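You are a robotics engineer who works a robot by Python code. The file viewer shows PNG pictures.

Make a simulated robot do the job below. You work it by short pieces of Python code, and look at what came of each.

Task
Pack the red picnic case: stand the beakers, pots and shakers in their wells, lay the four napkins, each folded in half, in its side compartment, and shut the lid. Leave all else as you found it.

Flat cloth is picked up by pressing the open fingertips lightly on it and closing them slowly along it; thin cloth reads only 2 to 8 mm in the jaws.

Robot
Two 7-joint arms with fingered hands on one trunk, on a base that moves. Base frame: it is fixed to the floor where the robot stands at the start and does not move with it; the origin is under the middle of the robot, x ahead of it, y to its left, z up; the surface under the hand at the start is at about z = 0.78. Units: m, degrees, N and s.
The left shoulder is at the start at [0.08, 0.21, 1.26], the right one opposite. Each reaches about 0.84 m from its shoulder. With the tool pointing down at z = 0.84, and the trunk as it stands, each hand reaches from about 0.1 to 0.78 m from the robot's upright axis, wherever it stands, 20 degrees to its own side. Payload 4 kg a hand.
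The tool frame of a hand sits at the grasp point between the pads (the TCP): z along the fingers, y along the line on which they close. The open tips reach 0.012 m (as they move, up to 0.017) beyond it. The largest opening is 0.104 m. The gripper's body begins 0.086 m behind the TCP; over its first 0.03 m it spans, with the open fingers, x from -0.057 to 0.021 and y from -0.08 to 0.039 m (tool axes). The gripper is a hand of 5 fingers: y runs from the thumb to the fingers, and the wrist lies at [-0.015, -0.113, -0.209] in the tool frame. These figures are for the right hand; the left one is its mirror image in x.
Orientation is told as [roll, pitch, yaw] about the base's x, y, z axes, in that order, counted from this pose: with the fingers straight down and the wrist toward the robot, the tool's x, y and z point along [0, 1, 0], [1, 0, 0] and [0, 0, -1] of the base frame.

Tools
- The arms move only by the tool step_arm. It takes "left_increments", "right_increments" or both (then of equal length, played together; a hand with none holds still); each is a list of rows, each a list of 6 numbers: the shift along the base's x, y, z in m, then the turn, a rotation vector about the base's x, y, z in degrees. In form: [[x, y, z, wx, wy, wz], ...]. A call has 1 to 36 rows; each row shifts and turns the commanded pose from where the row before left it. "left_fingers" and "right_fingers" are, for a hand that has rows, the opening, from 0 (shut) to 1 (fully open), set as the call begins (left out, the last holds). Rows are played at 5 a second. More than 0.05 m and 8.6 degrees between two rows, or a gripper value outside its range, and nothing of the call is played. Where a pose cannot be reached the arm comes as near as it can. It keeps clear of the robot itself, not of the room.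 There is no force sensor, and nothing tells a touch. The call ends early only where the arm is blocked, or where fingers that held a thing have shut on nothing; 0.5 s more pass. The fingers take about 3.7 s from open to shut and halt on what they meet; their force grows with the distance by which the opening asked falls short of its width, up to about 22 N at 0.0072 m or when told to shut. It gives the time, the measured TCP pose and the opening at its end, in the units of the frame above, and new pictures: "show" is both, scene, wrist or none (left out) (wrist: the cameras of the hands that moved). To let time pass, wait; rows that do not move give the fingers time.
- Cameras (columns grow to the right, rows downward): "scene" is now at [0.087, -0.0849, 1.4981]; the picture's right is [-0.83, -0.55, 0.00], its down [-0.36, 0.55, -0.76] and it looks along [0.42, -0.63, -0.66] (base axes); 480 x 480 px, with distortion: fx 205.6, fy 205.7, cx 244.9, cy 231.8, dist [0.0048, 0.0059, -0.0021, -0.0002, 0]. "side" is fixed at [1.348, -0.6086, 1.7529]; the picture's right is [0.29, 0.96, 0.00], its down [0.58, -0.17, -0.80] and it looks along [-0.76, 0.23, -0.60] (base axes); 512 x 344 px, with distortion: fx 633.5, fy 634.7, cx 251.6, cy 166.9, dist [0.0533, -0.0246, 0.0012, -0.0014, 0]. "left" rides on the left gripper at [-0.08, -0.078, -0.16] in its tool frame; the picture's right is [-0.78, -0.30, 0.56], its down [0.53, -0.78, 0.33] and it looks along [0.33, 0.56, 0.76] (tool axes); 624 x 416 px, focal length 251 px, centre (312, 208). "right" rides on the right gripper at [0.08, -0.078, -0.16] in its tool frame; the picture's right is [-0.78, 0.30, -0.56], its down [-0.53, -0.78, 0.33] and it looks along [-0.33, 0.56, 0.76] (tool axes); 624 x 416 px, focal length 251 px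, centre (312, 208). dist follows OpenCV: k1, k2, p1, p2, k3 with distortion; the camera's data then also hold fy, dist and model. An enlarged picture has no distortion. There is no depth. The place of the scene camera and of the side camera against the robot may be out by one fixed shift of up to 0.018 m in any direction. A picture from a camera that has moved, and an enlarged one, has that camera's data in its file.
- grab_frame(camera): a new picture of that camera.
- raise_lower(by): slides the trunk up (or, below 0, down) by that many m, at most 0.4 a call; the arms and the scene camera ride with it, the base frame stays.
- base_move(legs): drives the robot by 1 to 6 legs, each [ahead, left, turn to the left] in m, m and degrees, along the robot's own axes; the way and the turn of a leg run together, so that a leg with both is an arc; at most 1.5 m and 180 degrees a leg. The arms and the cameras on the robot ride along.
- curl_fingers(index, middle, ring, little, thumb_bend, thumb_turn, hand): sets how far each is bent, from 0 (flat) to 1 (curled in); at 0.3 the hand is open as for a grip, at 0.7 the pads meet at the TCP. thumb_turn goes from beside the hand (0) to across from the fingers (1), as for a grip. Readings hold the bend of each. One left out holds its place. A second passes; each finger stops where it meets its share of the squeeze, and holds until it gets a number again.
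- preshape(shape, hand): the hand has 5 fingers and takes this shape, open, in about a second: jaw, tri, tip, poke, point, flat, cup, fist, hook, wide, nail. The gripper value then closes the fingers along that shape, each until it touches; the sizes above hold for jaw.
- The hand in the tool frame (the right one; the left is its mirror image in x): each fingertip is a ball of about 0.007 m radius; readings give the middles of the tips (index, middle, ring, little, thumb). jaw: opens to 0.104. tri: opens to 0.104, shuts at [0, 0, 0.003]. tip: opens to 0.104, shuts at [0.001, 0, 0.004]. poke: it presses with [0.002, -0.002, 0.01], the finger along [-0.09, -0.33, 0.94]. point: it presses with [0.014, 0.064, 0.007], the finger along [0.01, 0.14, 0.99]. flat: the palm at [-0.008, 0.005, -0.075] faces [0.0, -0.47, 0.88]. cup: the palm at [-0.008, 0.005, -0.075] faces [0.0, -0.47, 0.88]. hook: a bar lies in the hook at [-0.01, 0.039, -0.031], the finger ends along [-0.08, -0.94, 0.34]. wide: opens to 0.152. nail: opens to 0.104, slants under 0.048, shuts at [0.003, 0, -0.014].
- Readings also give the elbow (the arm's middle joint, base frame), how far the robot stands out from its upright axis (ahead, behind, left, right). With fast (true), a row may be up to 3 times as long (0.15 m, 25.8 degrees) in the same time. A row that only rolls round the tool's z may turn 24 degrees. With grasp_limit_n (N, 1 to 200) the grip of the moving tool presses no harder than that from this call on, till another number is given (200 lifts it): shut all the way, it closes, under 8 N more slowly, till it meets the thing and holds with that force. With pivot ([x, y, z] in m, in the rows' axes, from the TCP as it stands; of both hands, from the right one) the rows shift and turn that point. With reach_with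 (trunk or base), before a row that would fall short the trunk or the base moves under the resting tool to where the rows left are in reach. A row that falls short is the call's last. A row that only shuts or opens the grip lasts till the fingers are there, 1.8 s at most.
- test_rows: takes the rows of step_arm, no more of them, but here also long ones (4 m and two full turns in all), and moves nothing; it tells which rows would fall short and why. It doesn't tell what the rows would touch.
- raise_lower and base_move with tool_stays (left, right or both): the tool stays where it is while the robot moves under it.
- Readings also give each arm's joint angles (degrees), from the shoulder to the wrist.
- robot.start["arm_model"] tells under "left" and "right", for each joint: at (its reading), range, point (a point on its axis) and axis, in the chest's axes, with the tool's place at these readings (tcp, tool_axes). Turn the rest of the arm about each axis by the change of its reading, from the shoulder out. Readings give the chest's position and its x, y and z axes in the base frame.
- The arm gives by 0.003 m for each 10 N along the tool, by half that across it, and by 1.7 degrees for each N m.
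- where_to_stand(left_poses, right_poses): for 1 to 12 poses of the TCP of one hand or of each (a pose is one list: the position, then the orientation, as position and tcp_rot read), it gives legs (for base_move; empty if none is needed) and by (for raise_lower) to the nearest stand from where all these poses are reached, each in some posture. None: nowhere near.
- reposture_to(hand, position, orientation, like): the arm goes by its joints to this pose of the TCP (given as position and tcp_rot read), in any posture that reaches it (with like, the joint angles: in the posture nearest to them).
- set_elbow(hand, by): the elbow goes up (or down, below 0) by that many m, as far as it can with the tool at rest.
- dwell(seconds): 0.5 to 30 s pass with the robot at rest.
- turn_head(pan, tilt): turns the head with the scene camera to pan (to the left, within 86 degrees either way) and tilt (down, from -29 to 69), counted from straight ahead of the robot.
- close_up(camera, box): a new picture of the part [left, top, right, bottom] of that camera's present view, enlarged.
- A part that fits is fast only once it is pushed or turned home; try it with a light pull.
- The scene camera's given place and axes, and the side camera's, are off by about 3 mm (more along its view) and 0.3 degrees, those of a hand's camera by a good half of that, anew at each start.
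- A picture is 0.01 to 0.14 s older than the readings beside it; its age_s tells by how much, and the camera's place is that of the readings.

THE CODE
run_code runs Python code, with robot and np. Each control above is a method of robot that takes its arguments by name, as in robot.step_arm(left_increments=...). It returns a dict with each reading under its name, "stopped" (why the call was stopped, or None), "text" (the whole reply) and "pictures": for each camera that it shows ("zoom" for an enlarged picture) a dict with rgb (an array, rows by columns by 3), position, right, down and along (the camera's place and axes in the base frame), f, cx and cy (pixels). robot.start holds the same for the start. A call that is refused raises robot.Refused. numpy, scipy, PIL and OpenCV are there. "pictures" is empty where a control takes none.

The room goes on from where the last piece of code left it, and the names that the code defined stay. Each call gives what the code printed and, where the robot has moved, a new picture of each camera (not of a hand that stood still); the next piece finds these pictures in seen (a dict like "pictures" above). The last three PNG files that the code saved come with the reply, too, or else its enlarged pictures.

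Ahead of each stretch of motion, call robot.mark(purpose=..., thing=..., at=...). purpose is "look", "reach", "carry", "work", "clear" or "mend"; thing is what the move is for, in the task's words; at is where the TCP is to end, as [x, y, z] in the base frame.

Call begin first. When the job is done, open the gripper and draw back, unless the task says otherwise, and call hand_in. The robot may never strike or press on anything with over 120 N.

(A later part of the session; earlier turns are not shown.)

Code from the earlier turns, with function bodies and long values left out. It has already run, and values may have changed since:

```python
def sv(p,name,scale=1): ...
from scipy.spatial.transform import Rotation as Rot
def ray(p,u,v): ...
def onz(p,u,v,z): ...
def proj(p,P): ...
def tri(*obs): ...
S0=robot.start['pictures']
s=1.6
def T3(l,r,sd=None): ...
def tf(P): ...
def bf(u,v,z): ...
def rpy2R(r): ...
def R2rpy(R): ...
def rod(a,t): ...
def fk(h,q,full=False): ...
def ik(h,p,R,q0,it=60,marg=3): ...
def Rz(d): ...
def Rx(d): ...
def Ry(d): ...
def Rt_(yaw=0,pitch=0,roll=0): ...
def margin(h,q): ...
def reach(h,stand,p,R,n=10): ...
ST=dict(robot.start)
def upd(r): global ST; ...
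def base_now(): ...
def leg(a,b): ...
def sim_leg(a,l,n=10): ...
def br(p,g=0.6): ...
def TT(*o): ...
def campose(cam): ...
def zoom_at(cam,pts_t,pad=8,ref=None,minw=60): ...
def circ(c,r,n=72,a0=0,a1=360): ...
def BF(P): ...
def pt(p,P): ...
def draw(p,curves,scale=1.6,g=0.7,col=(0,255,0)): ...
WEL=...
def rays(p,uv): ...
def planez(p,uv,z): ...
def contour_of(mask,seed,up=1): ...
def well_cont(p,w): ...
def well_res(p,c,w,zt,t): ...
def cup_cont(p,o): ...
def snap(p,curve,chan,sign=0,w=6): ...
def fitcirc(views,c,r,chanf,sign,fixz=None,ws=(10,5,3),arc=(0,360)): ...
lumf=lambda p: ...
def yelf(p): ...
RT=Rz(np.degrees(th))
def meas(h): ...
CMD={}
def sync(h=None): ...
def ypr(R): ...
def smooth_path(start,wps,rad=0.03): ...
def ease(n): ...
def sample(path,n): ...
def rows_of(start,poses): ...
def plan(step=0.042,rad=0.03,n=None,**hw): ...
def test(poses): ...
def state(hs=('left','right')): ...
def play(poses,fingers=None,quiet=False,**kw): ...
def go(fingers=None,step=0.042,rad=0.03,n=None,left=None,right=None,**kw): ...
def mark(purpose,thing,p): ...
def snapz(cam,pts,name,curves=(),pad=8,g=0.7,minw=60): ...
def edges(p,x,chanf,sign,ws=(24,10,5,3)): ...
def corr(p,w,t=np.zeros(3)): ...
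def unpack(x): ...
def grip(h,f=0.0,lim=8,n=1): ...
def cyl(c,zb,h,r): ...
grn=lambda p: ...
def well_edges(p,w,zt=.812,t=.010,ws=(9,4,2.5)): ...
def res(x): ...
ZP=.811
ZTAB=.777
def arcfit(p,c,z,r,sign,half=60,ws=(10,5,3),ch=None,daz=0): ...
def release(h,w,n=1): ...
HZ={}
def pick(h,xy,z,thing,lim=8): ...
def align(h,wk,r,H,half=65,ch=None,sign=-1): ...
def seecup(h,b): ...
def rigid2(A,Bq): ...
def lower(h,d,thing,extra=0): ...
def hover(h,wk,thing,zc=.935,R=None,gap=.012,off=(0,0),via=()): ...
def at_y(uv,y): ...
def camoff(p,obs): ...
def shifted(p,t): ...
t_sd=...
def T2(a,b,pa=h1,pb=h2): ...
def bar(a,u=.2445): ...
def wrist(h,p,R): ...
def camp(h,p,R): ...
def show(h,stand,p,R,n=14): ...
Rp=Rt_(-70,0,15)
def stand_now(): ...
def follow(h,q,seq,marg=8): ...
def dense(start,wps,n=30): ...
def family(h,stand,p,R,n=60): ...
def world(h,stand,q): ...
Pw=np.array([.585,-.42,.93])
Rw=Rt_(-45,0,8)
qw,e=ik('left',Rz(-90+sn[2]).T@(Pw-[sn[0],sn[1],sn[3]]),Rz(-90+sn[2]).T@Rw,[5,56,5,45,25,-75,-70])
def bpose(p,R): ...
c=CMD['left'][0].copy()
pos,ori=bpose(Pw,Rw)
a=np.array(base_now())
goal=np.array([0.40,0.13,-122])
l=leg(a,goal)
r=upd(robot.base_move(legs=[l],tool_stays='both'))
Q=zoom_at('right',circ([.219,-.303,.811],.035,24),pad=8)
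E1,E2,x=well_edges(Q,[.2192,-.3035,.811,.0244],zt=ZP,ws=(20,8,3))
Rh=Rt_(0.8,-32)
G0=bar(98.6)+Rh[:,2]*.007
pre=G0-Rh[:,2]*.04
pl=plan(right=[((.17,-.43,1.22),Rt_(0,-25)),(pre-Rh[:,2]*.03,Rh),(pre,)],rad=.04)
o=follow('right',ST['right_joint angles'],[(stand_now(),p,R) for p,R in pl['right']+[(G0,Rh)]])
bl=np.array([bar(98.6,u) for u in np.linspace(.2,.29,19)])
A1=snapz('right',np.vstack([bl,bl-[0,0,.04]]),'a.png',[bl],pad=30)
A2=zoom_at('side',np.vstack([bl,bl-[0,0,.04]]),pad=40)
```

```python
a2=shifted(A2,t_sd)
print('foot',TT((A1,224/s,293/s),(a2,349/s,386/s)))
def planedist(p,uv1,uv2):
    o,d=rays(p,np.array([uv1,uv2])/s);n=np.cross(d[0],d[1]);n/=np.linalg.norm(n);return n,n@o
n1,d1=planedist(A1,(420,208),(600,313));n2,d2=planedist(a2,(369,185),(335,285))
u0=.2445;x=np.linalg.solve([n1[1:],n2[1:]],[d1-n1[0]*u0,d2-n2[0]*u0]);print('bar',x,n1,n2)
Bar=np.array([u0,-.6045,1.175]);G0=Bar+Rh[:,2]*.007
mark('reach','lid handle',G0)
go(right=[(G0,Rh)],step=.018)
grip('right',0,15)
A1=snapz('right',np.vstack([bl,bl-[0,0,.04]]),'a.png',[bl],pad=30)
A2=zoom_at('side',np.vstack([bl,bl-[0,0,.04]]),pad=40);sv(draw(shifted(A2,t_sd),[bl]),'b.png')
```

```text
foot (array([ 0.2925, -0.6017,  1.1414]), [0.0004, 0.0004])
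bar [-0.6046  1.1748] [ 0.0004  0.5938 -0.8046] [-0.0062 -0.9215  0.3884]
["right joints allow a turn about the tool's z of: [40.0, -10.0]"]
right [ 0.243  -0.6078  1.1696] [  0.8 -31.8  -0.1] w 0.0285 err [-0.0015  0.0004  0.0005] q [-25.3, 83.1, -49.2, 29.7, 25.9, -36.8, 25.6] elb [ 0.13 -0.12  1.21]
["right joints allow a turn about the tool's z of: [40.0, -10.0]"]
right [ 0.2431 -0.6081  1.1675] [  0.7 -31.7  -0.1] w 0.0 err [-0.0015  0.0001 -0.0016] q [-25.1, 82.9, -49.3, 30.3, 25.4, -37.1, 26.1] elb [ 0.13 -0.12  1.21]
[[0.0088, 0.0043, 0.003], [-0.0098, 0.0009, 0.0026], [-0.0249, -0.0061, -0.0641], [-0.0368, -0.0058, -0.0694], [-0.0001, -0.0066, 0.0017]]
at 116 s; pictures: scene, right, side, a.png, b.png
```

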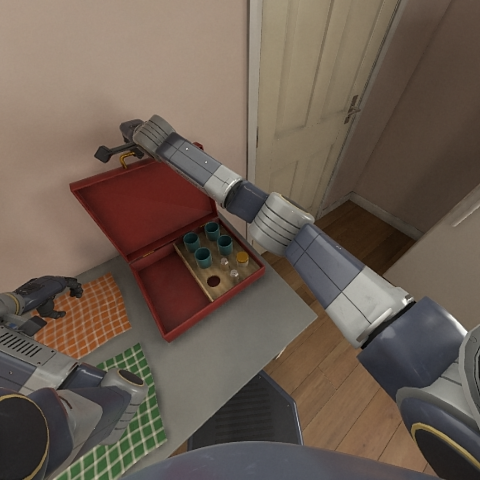

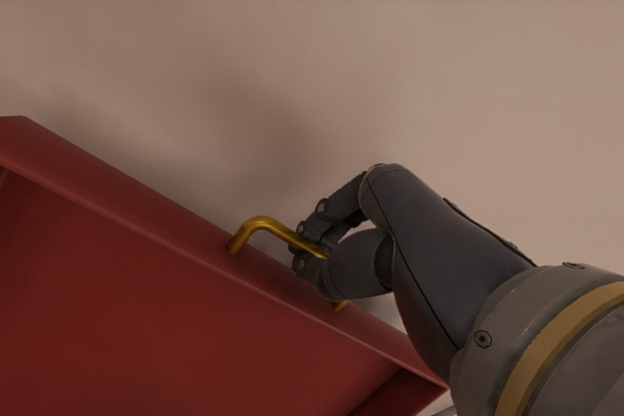

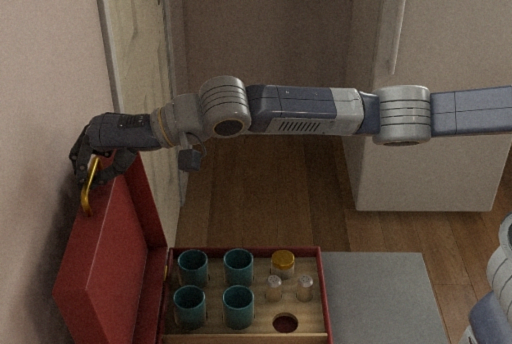

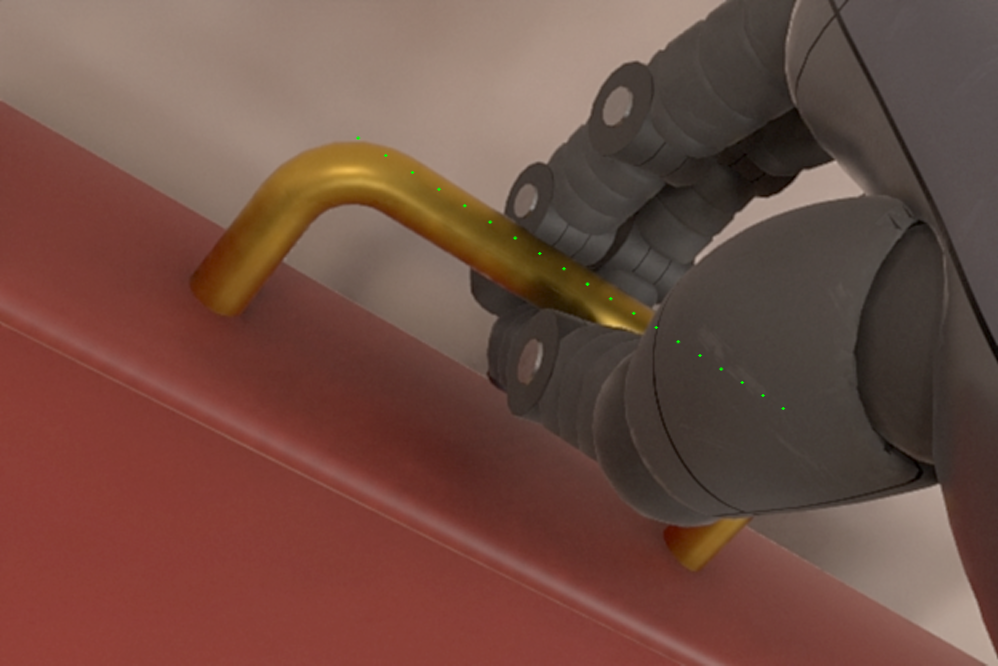

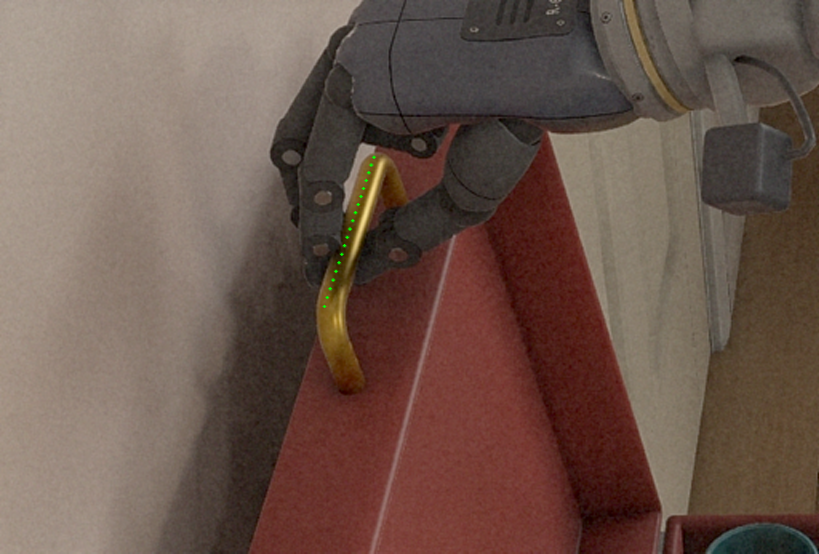

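```python
HG=np.array([-.531,.837]);RB=np.hypot(-.6046-HG[0],1.1748-HG[1]);A0=np.degrees(np.arctan2(1.1748-HG[1],-.6046-HG[0]));print(RB,A0)
def lidpose(a,al=None,dep=.0105,yaw=.8,u=.2445):
    if al is None: al=np.interp(a,[18,A0],[20,32])
    R=Rt_(yaw,-al);r=RB*np.cos(np.radians(a))
    p=np.array([u-(r-RB*np.cos(np.radians(A0)))*np.sin(np.radians(yaw)),HG[0]+r,HG[1]+RB*np.sin(np.radians(a))])
    return p+R[:,2]*dep,R
mark('work','lid',lidpose(19)[0])
pl={'right':[lidpose(A0+(75-A0)*f) for f in ease(8)]};print(test(pl).split('\n')[0]);play(pl)
print(ST['right_fingertips'])
def lidcheck():
    A2=robot.close_up(camera='side',box=[30,90,400,344])['pictures']['zoom'];sv(br(A2,.7),'b.png',1.8)
    A1=robot.close_up(camera='right',box=[200,150,440,330])['pictures']['zoom'];sv(br(A1,.7),'a.png',1.3)
lidcheck()
```

```text
0.34572503525200493 102.29152968757526
every row is in reach
["right joints allow a turn about the tool's z of: [130.0, -120.0]"]
right [ 0.2411 -0.4459  1.1625] [  1.  -28.1  -0.1] w 0.0 err [-0.0012  0.0006  0.0008] q [-4.4, 67.7, -54.6, 85.0, 19.9, -67.7, 38.2] elb [ 0.04 -0.07  1.14]
[[0.0096, 0.0028, 0.0039], [-0.0093, 0.0018, 0.0018], [-0.0251, -0.004, -0.066], [-0.0371, -0.0057, -0.0706], [-0.0001, -0.0066, 0.0017]]
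at 118 s; pictures: scene, right, side, b.png, a.png
```

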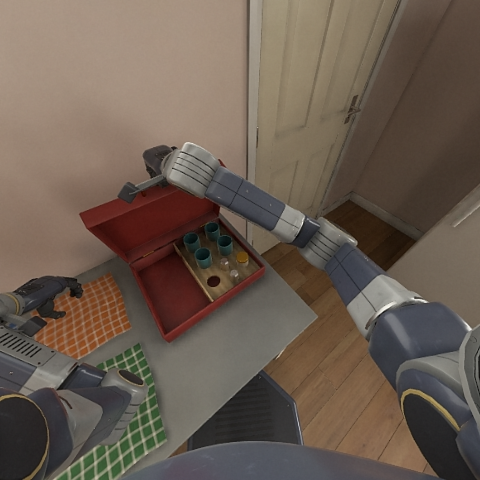

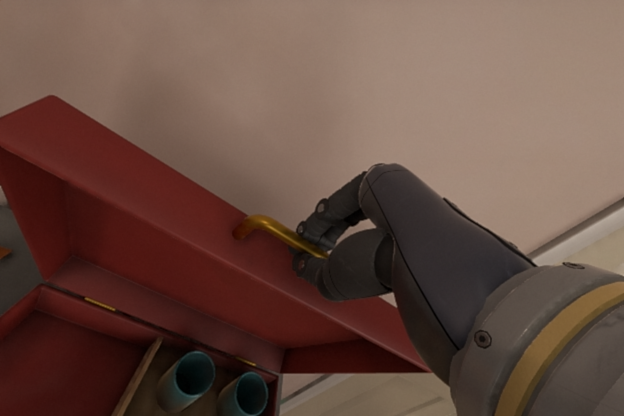

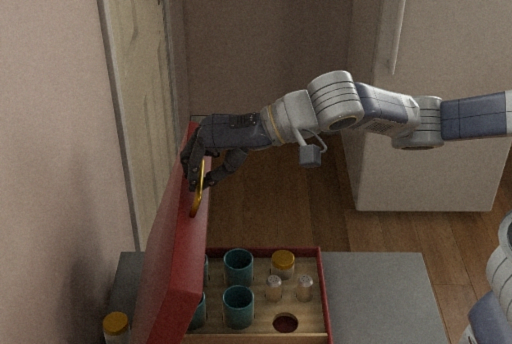

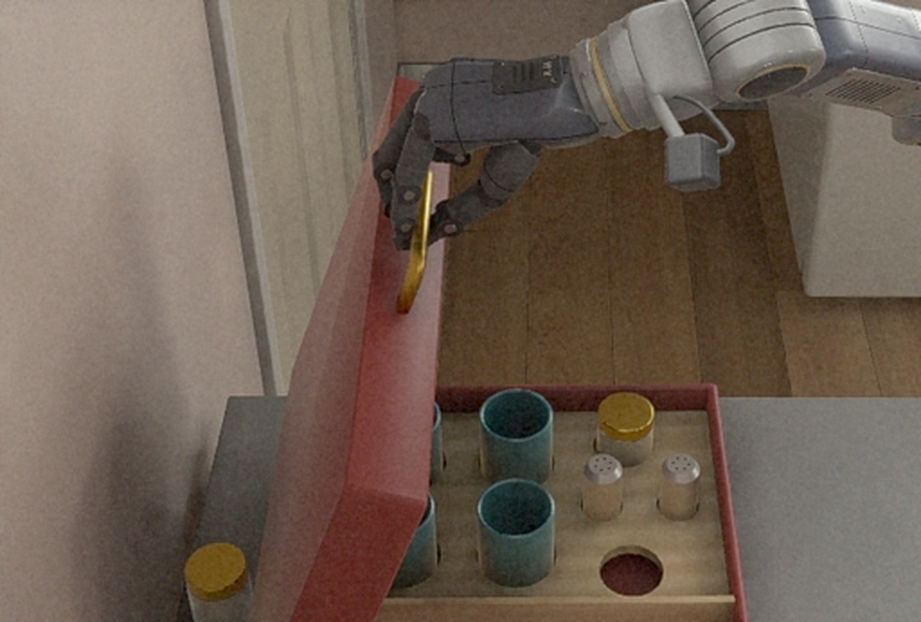

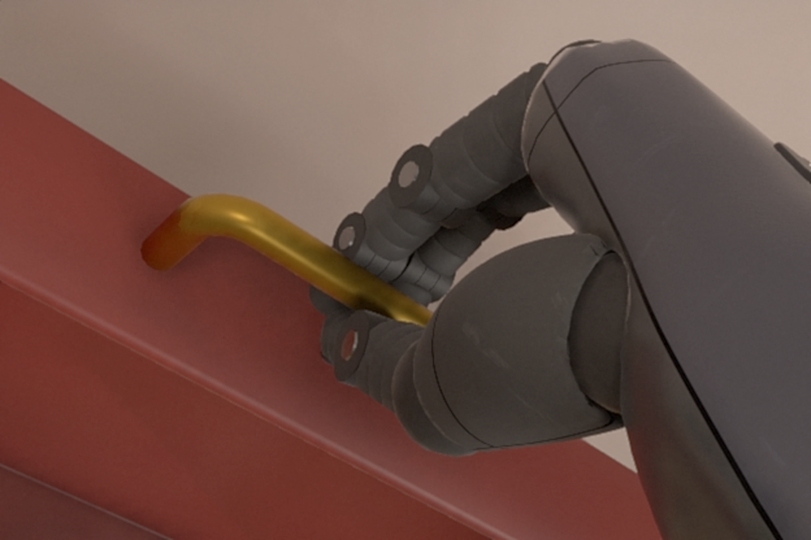

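```python
pl={'right':[lidpose(75+(18-75)*f) for f in ease(15)]};print(test(pl).split('\n')[0])
o=follow('right',ST['right_joint angles'],[(stand_now(),p,R) for p,R in pl['right']],marg=3);print(o[-1],min(margin('right',x[0]) for x in o))
play(pl);print(ST['right_fingertips'])
lidcheck()
cb=cyl([.238,-.609],ZTAB,.065,.022)
P1=snapz('scene',np.vstack(cb),'c.png',cb,pad=15);P2=zoom_at('side',np.vstack(cb),pad=15);P3=zoom_at('left',np.vstack(cb),pad=15)
```

```text
every row is in reach
(array([  59.1621,   28.5901, -121.9695,  121.1454,  -13.4677,  -60.2118,   45.9084]), np.float64(3.704677941612267e-05), array([0.0277, 0.1845, 1.0034])) 23.185185087742624
["right joints allow a turn about the tool's z of: [210.0, -80.0]"]
right [ 0.236  -0.2051  0.9415] [  0.7 -20.4   0. ] w 0.0 err [-0.0029  0.0007  0.0075] q [56.0, 30.0, -119.5, 122.2, -13.1, -61.9, 47.2] elb [0.02 0.18 1.  ]
[[0.0094, 0.0041, 0.004], [-0.0093, 0.0018, 0.0018], [-0.0251, -0.004, -0.066], [-0.0371, -0.0057, -0.0706], [-0.0004, -0.004, 0.0017]]
at 122 s; pictures: scene, right, side, b.png, a.png, c.png
```

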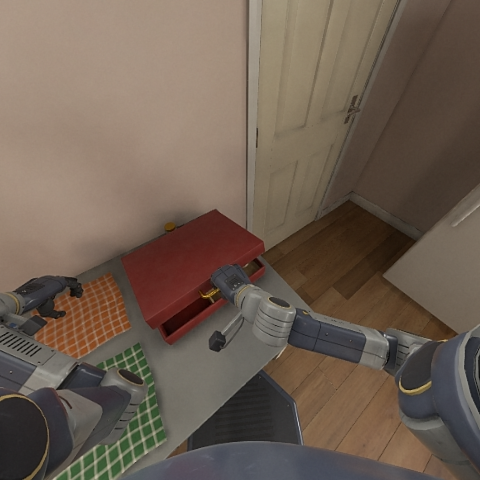

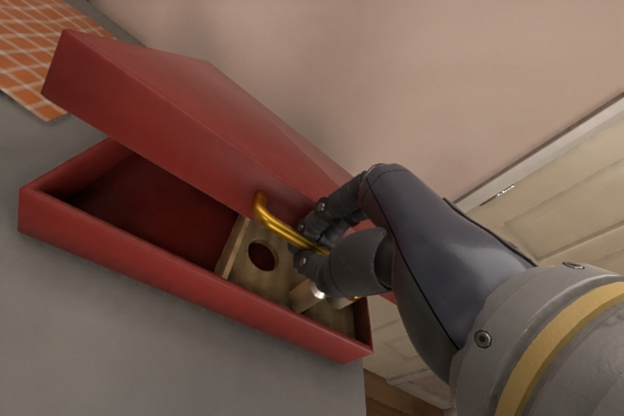

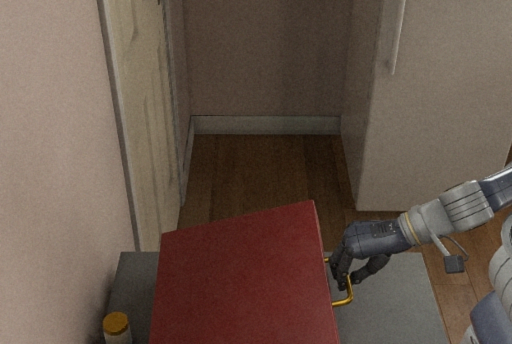

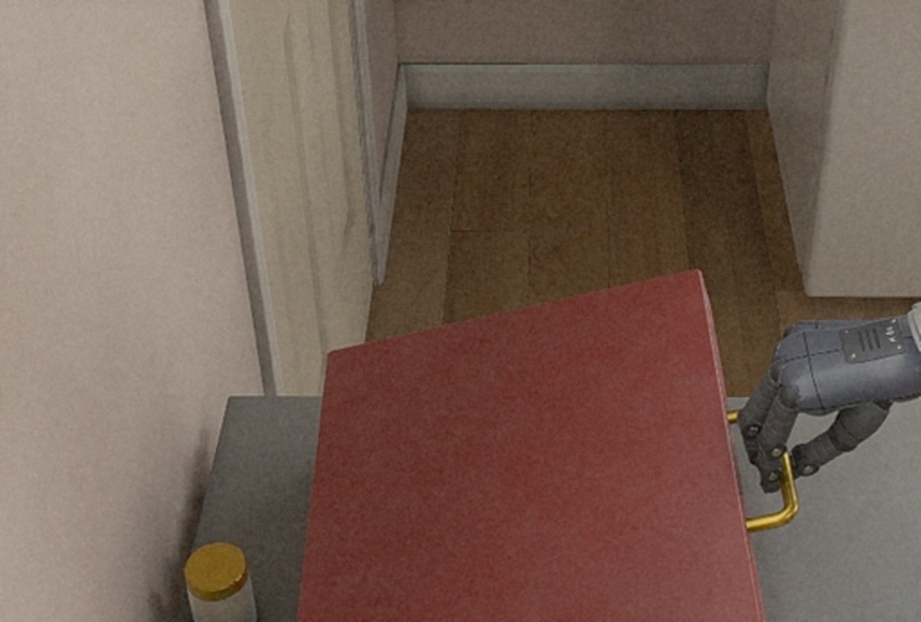

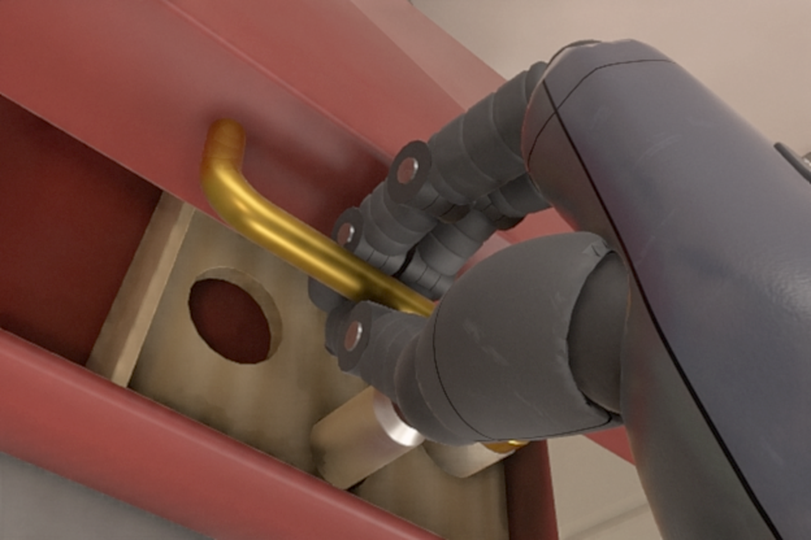

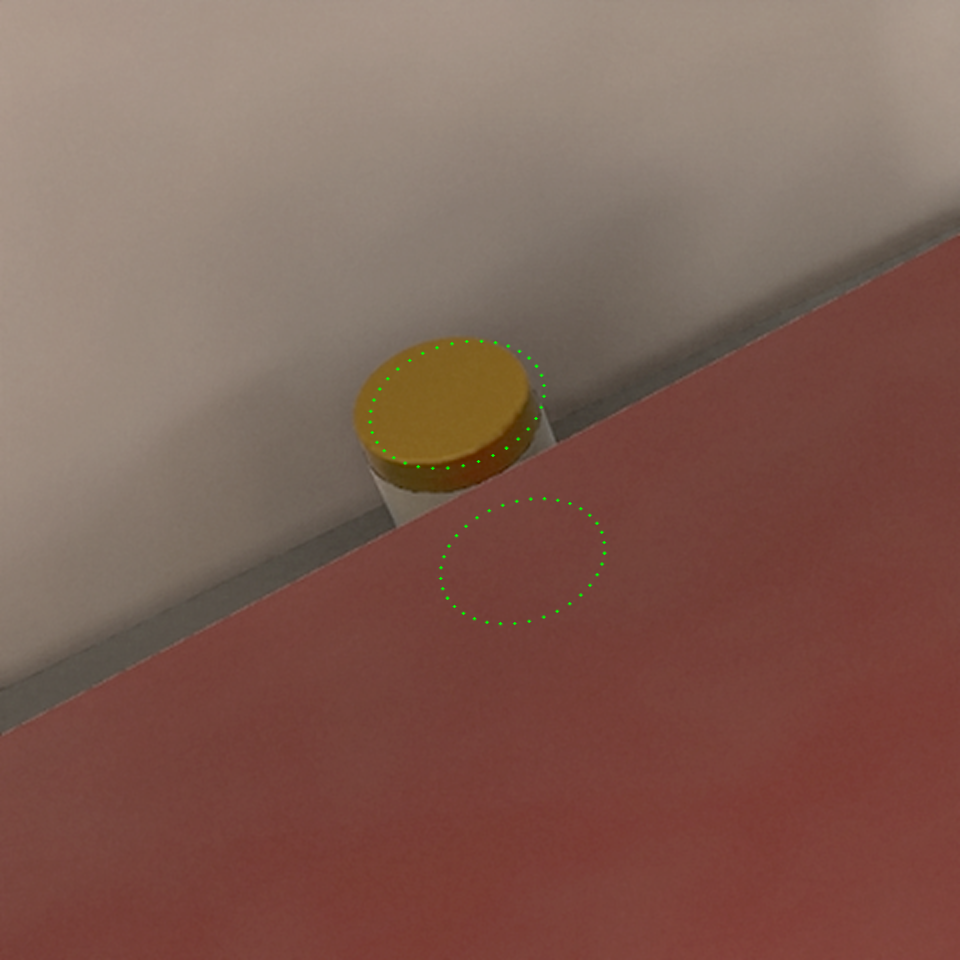

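```python
def tcp_from_cam(h):
    p=campose(h);A=np.array([p['right'],p['down'],p['along']]).T;p0=S0[h];A0_=np.array([p0['right'],p0['down'],p0['along']]).T
    R0h=rpy2R(robot.start[h+'_tcp_rot']);M=R0h.T@A0_;off=R0h.T@(p0['position']-robot.start[h+'_position'])
    R=A@M.T;return tf(p['position']-R@off),ypr(RT.T@Rot.from_matrix(R).as_matrix())
print(tcp_from_cam('right'),CMD['right'][0])
print(ST['chest position'],ST['trunk travel left (down, up)'])
p2=shifted(P2,t_sd)
x,e=fitcirc([p2],[.238,-.609,.842],.0215,yelf,-1,fixz=.842,ws=(20,10,5));print(x,e)
sv(draw(p2,cyl(x,ZTAB,.065,.022)),'a.png');sv(draw(P3,cyl(x,ZTAB,.065,.022)),'b.png')
Hh=robot.close_up(camera='side',box=[290,190,440,330])['pictures']['zoom'];sv(br(Hh,.6),'c.png',1.8)
sd=shifted(campose('side'),t_sd)
print('table back edge',[tf(onz(sd,*uv,ZTAB)) for uv in [(121.5,252),(104,320)]])
for uv in [(140,250),(186,205),(190,134)]: print(uv,tf(onz(sd,*uv,0)))
```

```text
(array([ 0.2366, -0.2054,  0.9415]), array([  0.7, -20.4,  -0.1])) [ 0.2389 -0.2058  0.934 ]
[0.9324, 0.0367, 1.2601] [-0.635, 0.205]
[ 0.2409 -0.6103  0.842   0.0224] 0.00015927428088415366
table back edge [array([ 0.0003, -0.6468,  0.777 ]), array([ 0.1837, -0.6498,  0.777 ])]
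(140, 250) [-0.7942 -0.8005  0.    ]
(186, 205) [-1.0623 -0.6439  0.    ]
(190, 134) [-1.5969 -0.6684  0.    ]
at 122 s; pictures: a.png, b.png, c.png
```

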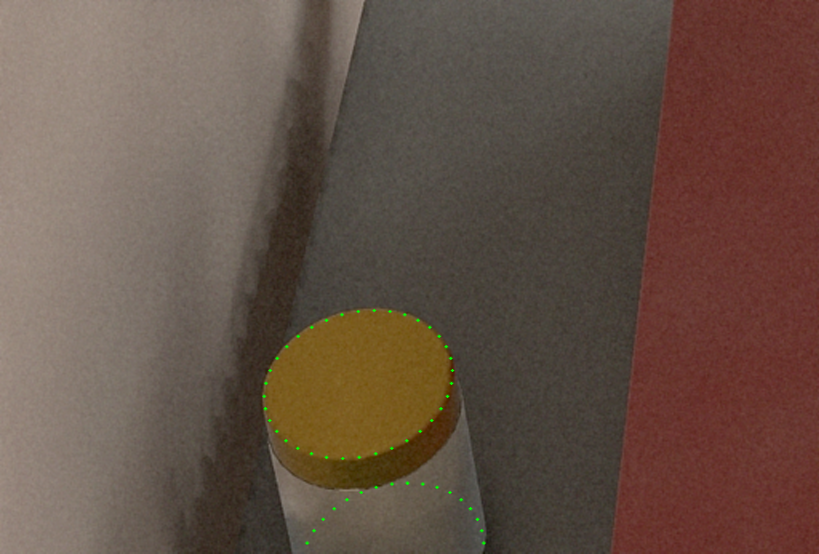

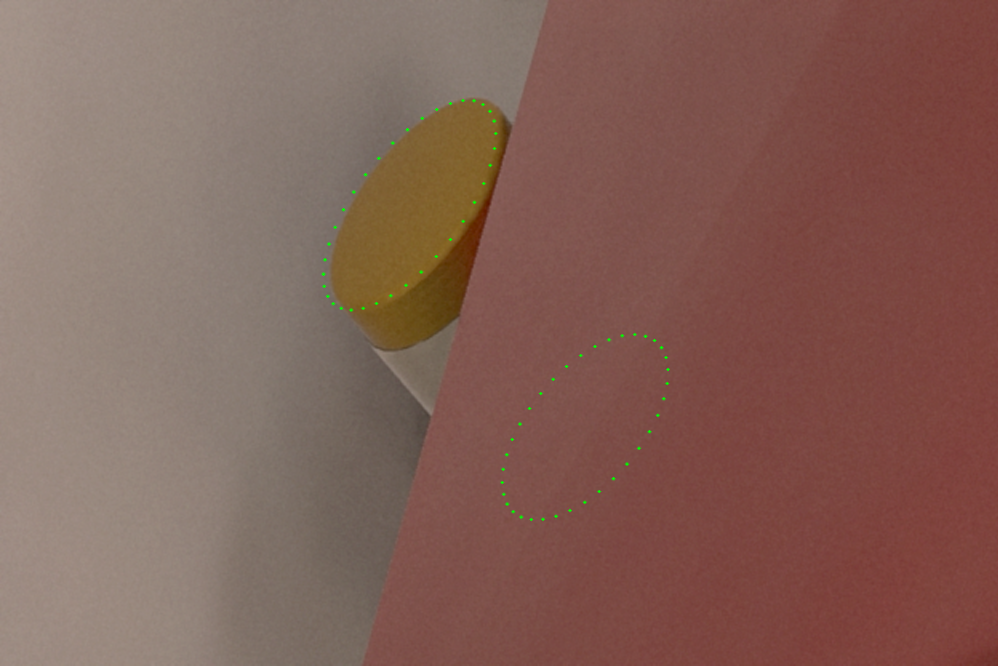

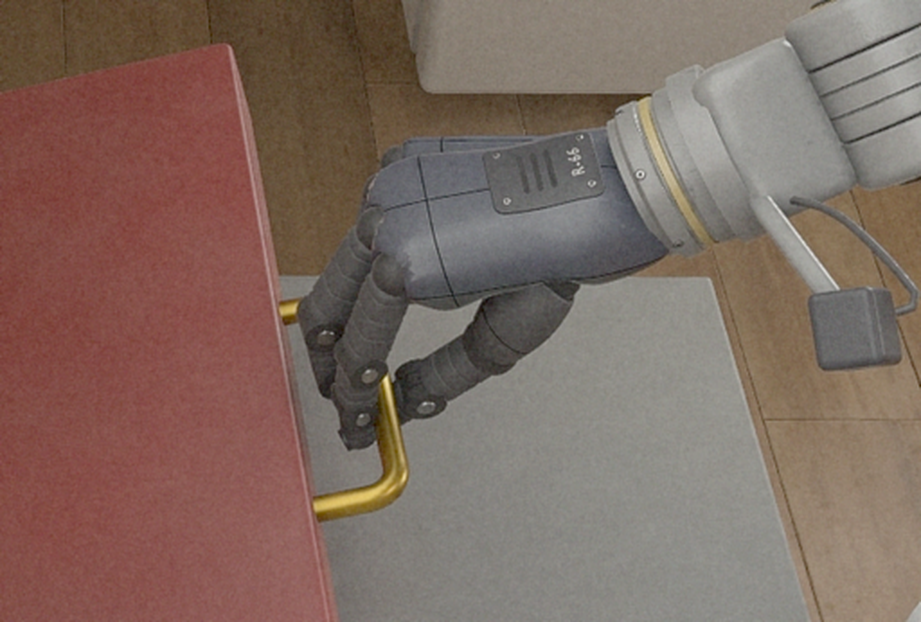

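```python
def lid_dist(P,ang):
    P=np.atleast_2d(P);a=np.radians(ang);dv=P[:,1]-HG[0];dz=P[:,2]-HG[1]
    l=dv*np.cos(a)+dz*np.sin(a);t=-dv*np.sin(a)+dz*np.cos(a)
    d=np.c_[np.maximum(np.maximum(.047-P[:,0],P[:,0]-.439),0),np.maximum(np.maximum(-l,l-.309),0),np.maximum(np.maximum(-t,t-.045),0)]
    return np.linalg.norm(d,axis=1)
def armcheck(h,poses,ang,q=None,stand=None,every=1):
    stand=stand or stand_now();o=follow(h,ST[h+'_joint angles'] if q is None else q,[(stand,p,R) for p,R in poses],marg=3)
    for (q_,e,el),(p,R) in list(zip(o,poses))[::every]:
        pts=world(h,stand,q_)[2];fa=np.linspace(pts[3],pts[5],8)
        print(p.round(3),q_.round(),round(e,4),'elb',el.round(2),'d elb %.3f forearm %.3f cam %.3f'%(lid_dist(el,ang)[0],lid_dist(fa,ang).min(),lid_dist(camp(h,p,R),ang)[0]))
    return o
Pp=np.array([.2405,-.6095,.831])
pl=plan(left=[((.50,-.53,.97),Rt_(-60,0,13)),((.27,-.60,.95),Rp),(Pp+[0,0,.08],),(Pp+[0,0,.04],)],rad=.03,step=.036)
o=armcheck('left',pl['left']+[(Pp,Rp)],15.5)
print(test(pl).split('\n')[0])
```

```text
[ 0.577 -0.434  0.936] [  34.   18.   22.  106.   26. -100.  -64.] 0.0 elb [ 0.53 -0.13  0.97] d elb 0.147 forearm 0.143 cam 0.180
[ 0.556 -0.461  0.945] [  32.   22.   20.  102.   24. -100.  -64.] 0.0 elb [ 0.53 -0.15  0.98] d elb 0.132 forearm 0.129 cam 0.180
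[ 0.535 -0.487  0.955] [ 30.  27.  18.  97.  23. -99. -65.] 0.0 elb [ 0.53 -0.17  0.98] d elb 0.117 forearm 0.117 cam 0.183
[ 0.514 -0.513  0.964] [ 29.  32.  16.  92.  23. -98. -66.] 0.0 elb [ 0.53 -0.19  0.99] d elb 0.105 forearm 0.105 cam 0.188
[ 0.488 -0.533  0.969] [ 27.  35.  14.  88.  22. -96. -66.] 0.0 elb [ 0.52 -0.21  1.  ] d elb 0.097 forearm 0.097 cam 0.188
[ 0.455 -0.544  0.966] [ 24.  36.  12.  85.  21. -93. -64.] 0.0 elb [ 0.51 -0.21  1.01] d elb 0.090 forearm 0.090 cam 0.181
[ 0.422 -0.554  0.963] [ 21.  38.  11.  82.  20. -89. -62.] 0.0 elb [ 0.5  -0.22  1.01] d elb 0.083 forearm 0.083 cam 0.177
[ 0.389 -0.564  0.96 ] [ 18.  39.   9.  77.  19. -86. -60.] 0.0 elb [ 0.49 -0.22  1.02] d elb 0.078 forearm 0.078 cam 0.177
[ 0.355 -0.574  0.957] [ 15.  42.   8.  72.  18. -83. -59.] 0.0 elb [ 0.48 -0.23  1.02] d elb 0.075 forearm 0.075 cam 0.176
[ 0.322 -0.584  0.955] [ 13.  45.   7.  67.  17. -79. -58.] 0.0 elb [ 0.47 -0.24  1.03] d elb 0.077 forearm 0.077 cam 0.175
[ 0.289 -0.594  0.952] [ 10.  48.   6.  60.  17. -75. -57.] 0.0001 elb [ 0.46 -0.25  1.05] d elb 0.085 forearm 0.085 cam 0.175
[ 0.261 -0.603  0.938] [  8.  51.   5.  53.  17. -70. -57.] 0.0001 elb [ 0.45 -0.25  1.06] d elb 0.093 forearm 0.093 cam 0.164
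[ 0.243 -0.609  0.91 ] [  7.  52.   5.  45.  17. -63. -58.] 0.0001 elb [ 0.44 -0.26  1.06] d elb 0.098 forearm 0.098 cam 0.138
[ 0.241 -0.609  0.885] [  7.  52.   5.  41.  17. -59. -59.] 0.0001 elb [ 0.44 -0.25  1.06] d elb 0.096 forearm 0.096 cam 0.114
[ 0.24  -0.609  0.871] [  7.  51.   5.  39.  18. -56. -60.] 0.0 elb [ 0.44 -0.25  1.06] d elb 0.094 forearm 0.094 cam 0.101
[ 0.24  -0.61   0.831] [  7.  51.   6.  31.  19. -49. -64.] 0.0 elb [ 0.44 -0.25  1.06] d elb 0.094 forearm 0.094 cam 0.062
every row is in reach
at 122 s; pictures: scene, side
```

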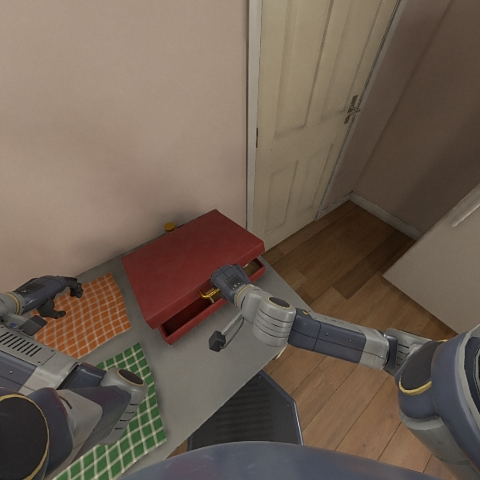

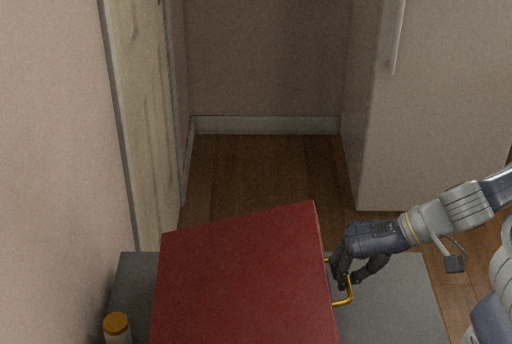

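```python
pl=plan(left=[((.52,-.585,1.0),Rt_(-65,0,14)),((.29,-.603,1.0),Rp),(Pp+[0,0,.09],),(Pp+[0,0,.04],)],rad=.04,step=.038)
o=follow('left',ST['left_joint angles'],[(stand_now(),p,R) for p,R in pl['left']],marg=3)
dm=min(lid_dist(x[2],15.5)[0] for x in o);print(dm,min(margin('left',x[0]) for x in o),max(x[1] for x in o))
assert dm>.085
mark('reach','pot behind the lid',Pp)
play(pl,fingers={'left':.056/.104});state(['right'])
cb=cyl(Pp,ZTAB,.065,.022);A1=snapz('left',np.vstack(cb),'a.png',cb,pad=30)
A2=robot.close_up(camera='side',box=[50,190,280,344])['pictures']['zoom'];sv(br(A2),'b.png',1.8)
```

```text
0.0943188999039511 13.671635932047948 8.095891499272261e-05
["left joints allow a turn about the tool's z of: [30.0, -110.0]"]
left [ 0.2394 -0.6096  0.8706] [-69.9  -0.2  14.7] w 0.054 err [-0.0011 -0.0001 -0.0004] q [7.2, 51.0, 4.8, 39.8, 18.5, -56.8, -60.0] elb [ 0.44 -0.25  1.06]
right [ 0.237  -0.2049  0.9407] [  0.8 -20.3   0. ] w 0.0 err [-0.0019  0.0009  0.0067] q [56.0, 29.9, -119.7, 122.2, -13.3, -62.1, 47.3] elb [0.02 0.18 1.  ]
at 126 s; pictures: scene, left, side, a.png, b.png
```

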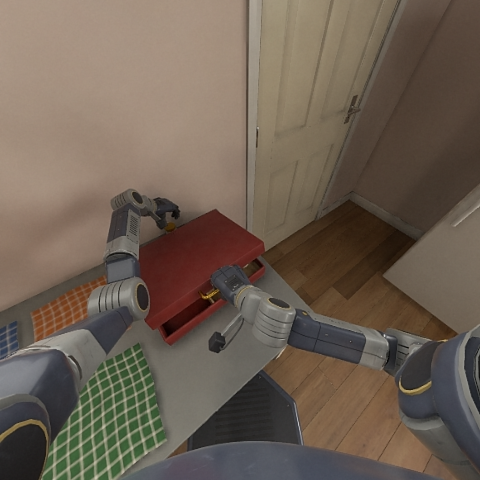

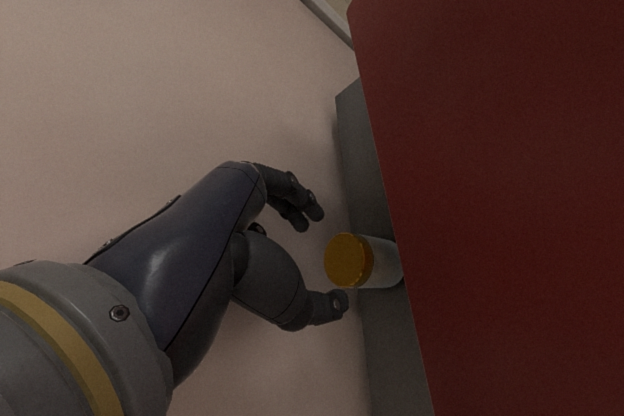

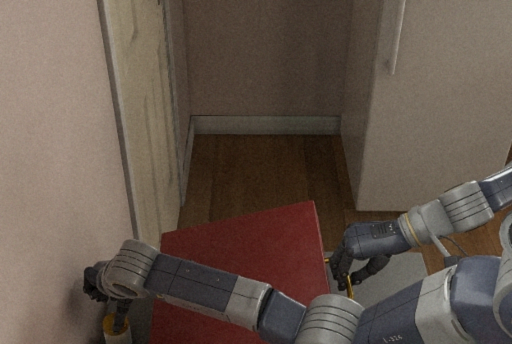

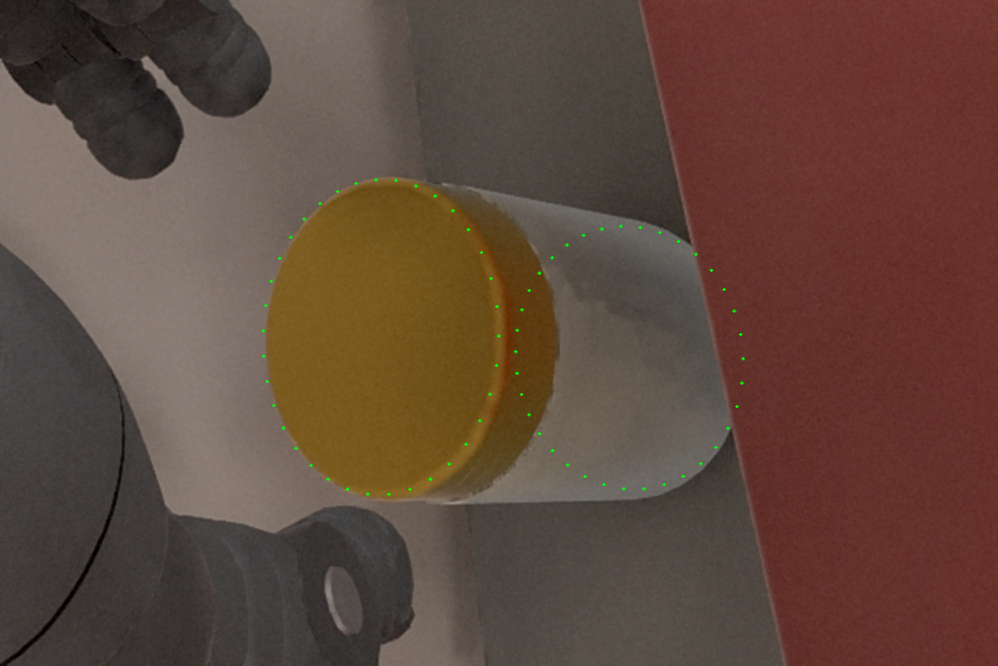

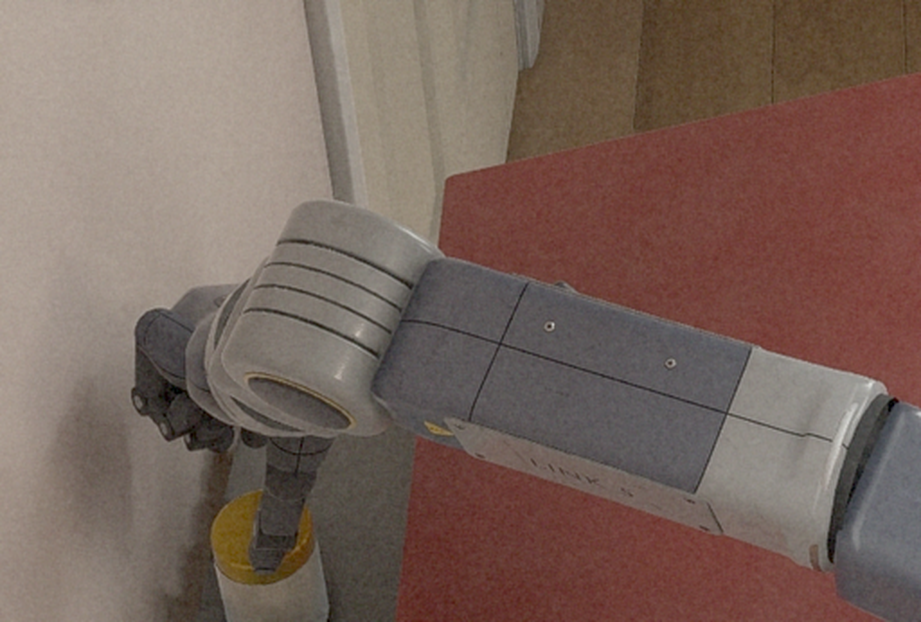

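```python
pick('left',(.2402,-.6082),.830,'pot behind the lid')
A1=snapz('left',np.vstack(cb),'a.png',cb,pad=30)
assert .036<ST['left_width']<.046
c=CMD['left'][0].copy();up=np.array([c[0],c[1]+.004,.985])
Pw=np.array([.575,-.44,.95]);Rw=Rt_(-60,0,15)
mark('carry','pot',Pw)
a=sample(smooth_path(CMD['left'],[(up,)]),7)
b=sample(smooth_path((up,Rp),[((.30,-.60,1.0),),((.53,-.575,1.0),),(Pw,Rw)],.04),14)
o=follow('left',ST['left_joint angles'],[(stand_now(),p,R) for p,R in a+b],marg=3);print(min(lid_dist(x[2],15.5)[0] for x in o),o[-1])
play({'left':a+b})
p=meas('left')[0];snapz('left',np.vstack(cyl(p,p[2]-HZ['left'],.065,.022)),'b.png',cyl(p,p[2]-HZ['left'],.065,.022),pad=30)
```

```text
["left joints allow a turn about the tool's z of: [20.0, -100.0]"]
["left joints allow a turn about the tool's z of: [20.0, -100.0]"]
left [ 0.2398 -0.6081  0.8301] [-69.8  -0.2  14.7] w 0.0385 err [-0.0015 -0.     -0.0003] q [7.3, 50.4, 5.3, 32.9, 20.3, -50.0, -63.5] elb [ 0.44 -0.25  1.05]
[[-0.0083, 0.0246, 0.004], [0.0093, 0.0253, 0.0038], [0.0254, -0.0065, -0.0603], [0.0364, -0.0069, -0.0661], [-0.0003, -0.0303, 0.003]]
0.08988788964892143 (array([  38.0325,   20.1177,   18.5158,  105.1653,   30.0458, -104.0989,  -76.966 ]), np.float64(5.2488399497147844e-06), array([ 0.5393, -0.1405,  0.9717]))
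["left joints allow a turn about the tool's z of: [20.0, -280.0]"]
left [ 0.5741 -0.4402  0.9499] [-60.2   0.2  14.9] w 0.0387 err [-0.0009 -0.0002 -0.0001] q [37.8, 20.5, 18.8, 104.9, 30.0, -104.4, -77.2] elb [ 0.54 -0.14  0.97]
at 134 s; pictures: scene, left, side, a.png, b.png
```

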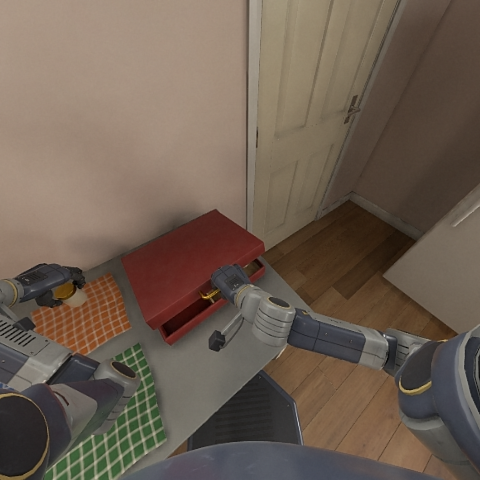

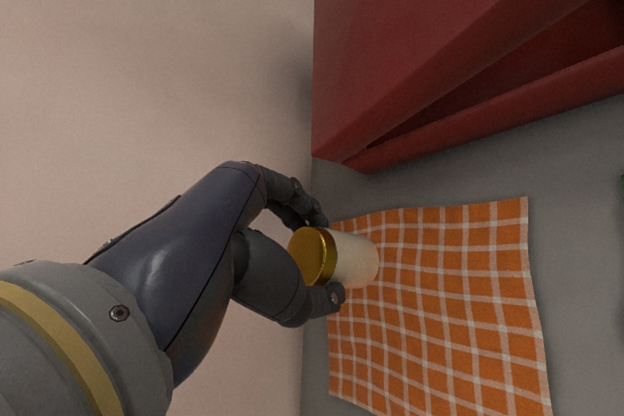

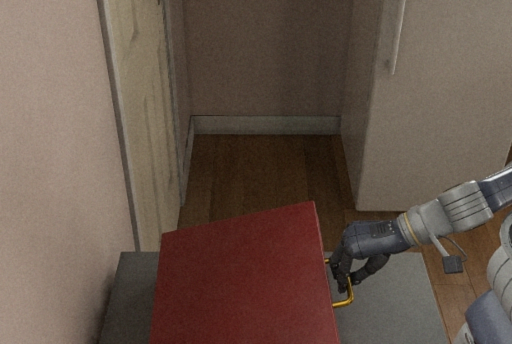

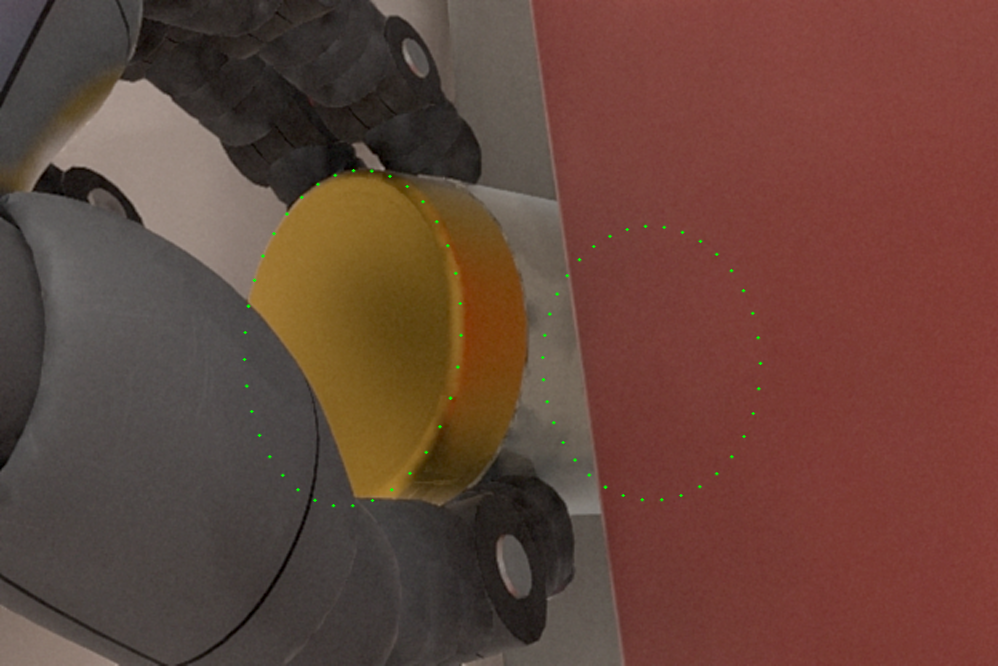

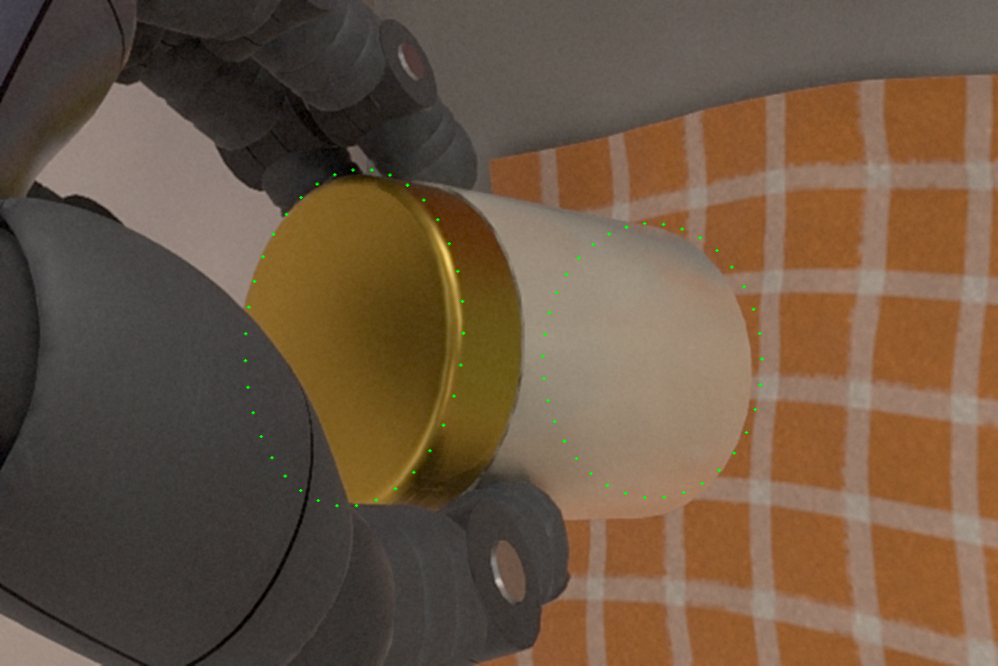

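```python
mark('work','lid',lidpose(A0)[0])
pl={'right':[lidpose(18+(A0-.3-18)*f) for f in ease(22)]}
o=follow('right',ST['right_joint angles'],[(stand_now(),p,R) for p,R in pl['right']],marg=3);print(o[-1],min(margin('right',x[0]) for x in o),max(x[1] for x in o))
print(test(pl).split('\n')[0]);play(pl);print(ST['right_fingertips'])
lidcheck()
```

```text
(array([-25.3713,  82.4719, -48.8036,  29.4714,  25.587 , -36.1264,  25.5079]), np.float64(0.00010186521609121038), array([ 0.1326, -0.1258,  1.209 ])) 23.32306055185579 0.00015211796263572757
every row is in reach
["right joints allow a turn about the tool's z of: [40.0, -10.0]"]
right [ 0.2425 -0.6074  1.1679] [  0.7 -31.8  -0.2] w 0.0 err [-0.0021  0.001   0.0016] q [-24.9, 82.6, -49.2, 30.9, 25.0, -37.4, 26.4] elb [ 0.13 -0.12  1.21]
[[0.0093, 0.0034, 0.0038], [-0.0076, -0.0007, 0.0018], [-0.0251, -0.004, -0.066], [-0.0371, -0.0057, -0.0706], [-0.0005, -0.0071, 0.0044]]
at 139 s; pictures: scene, right, side, b.png, a.png
```

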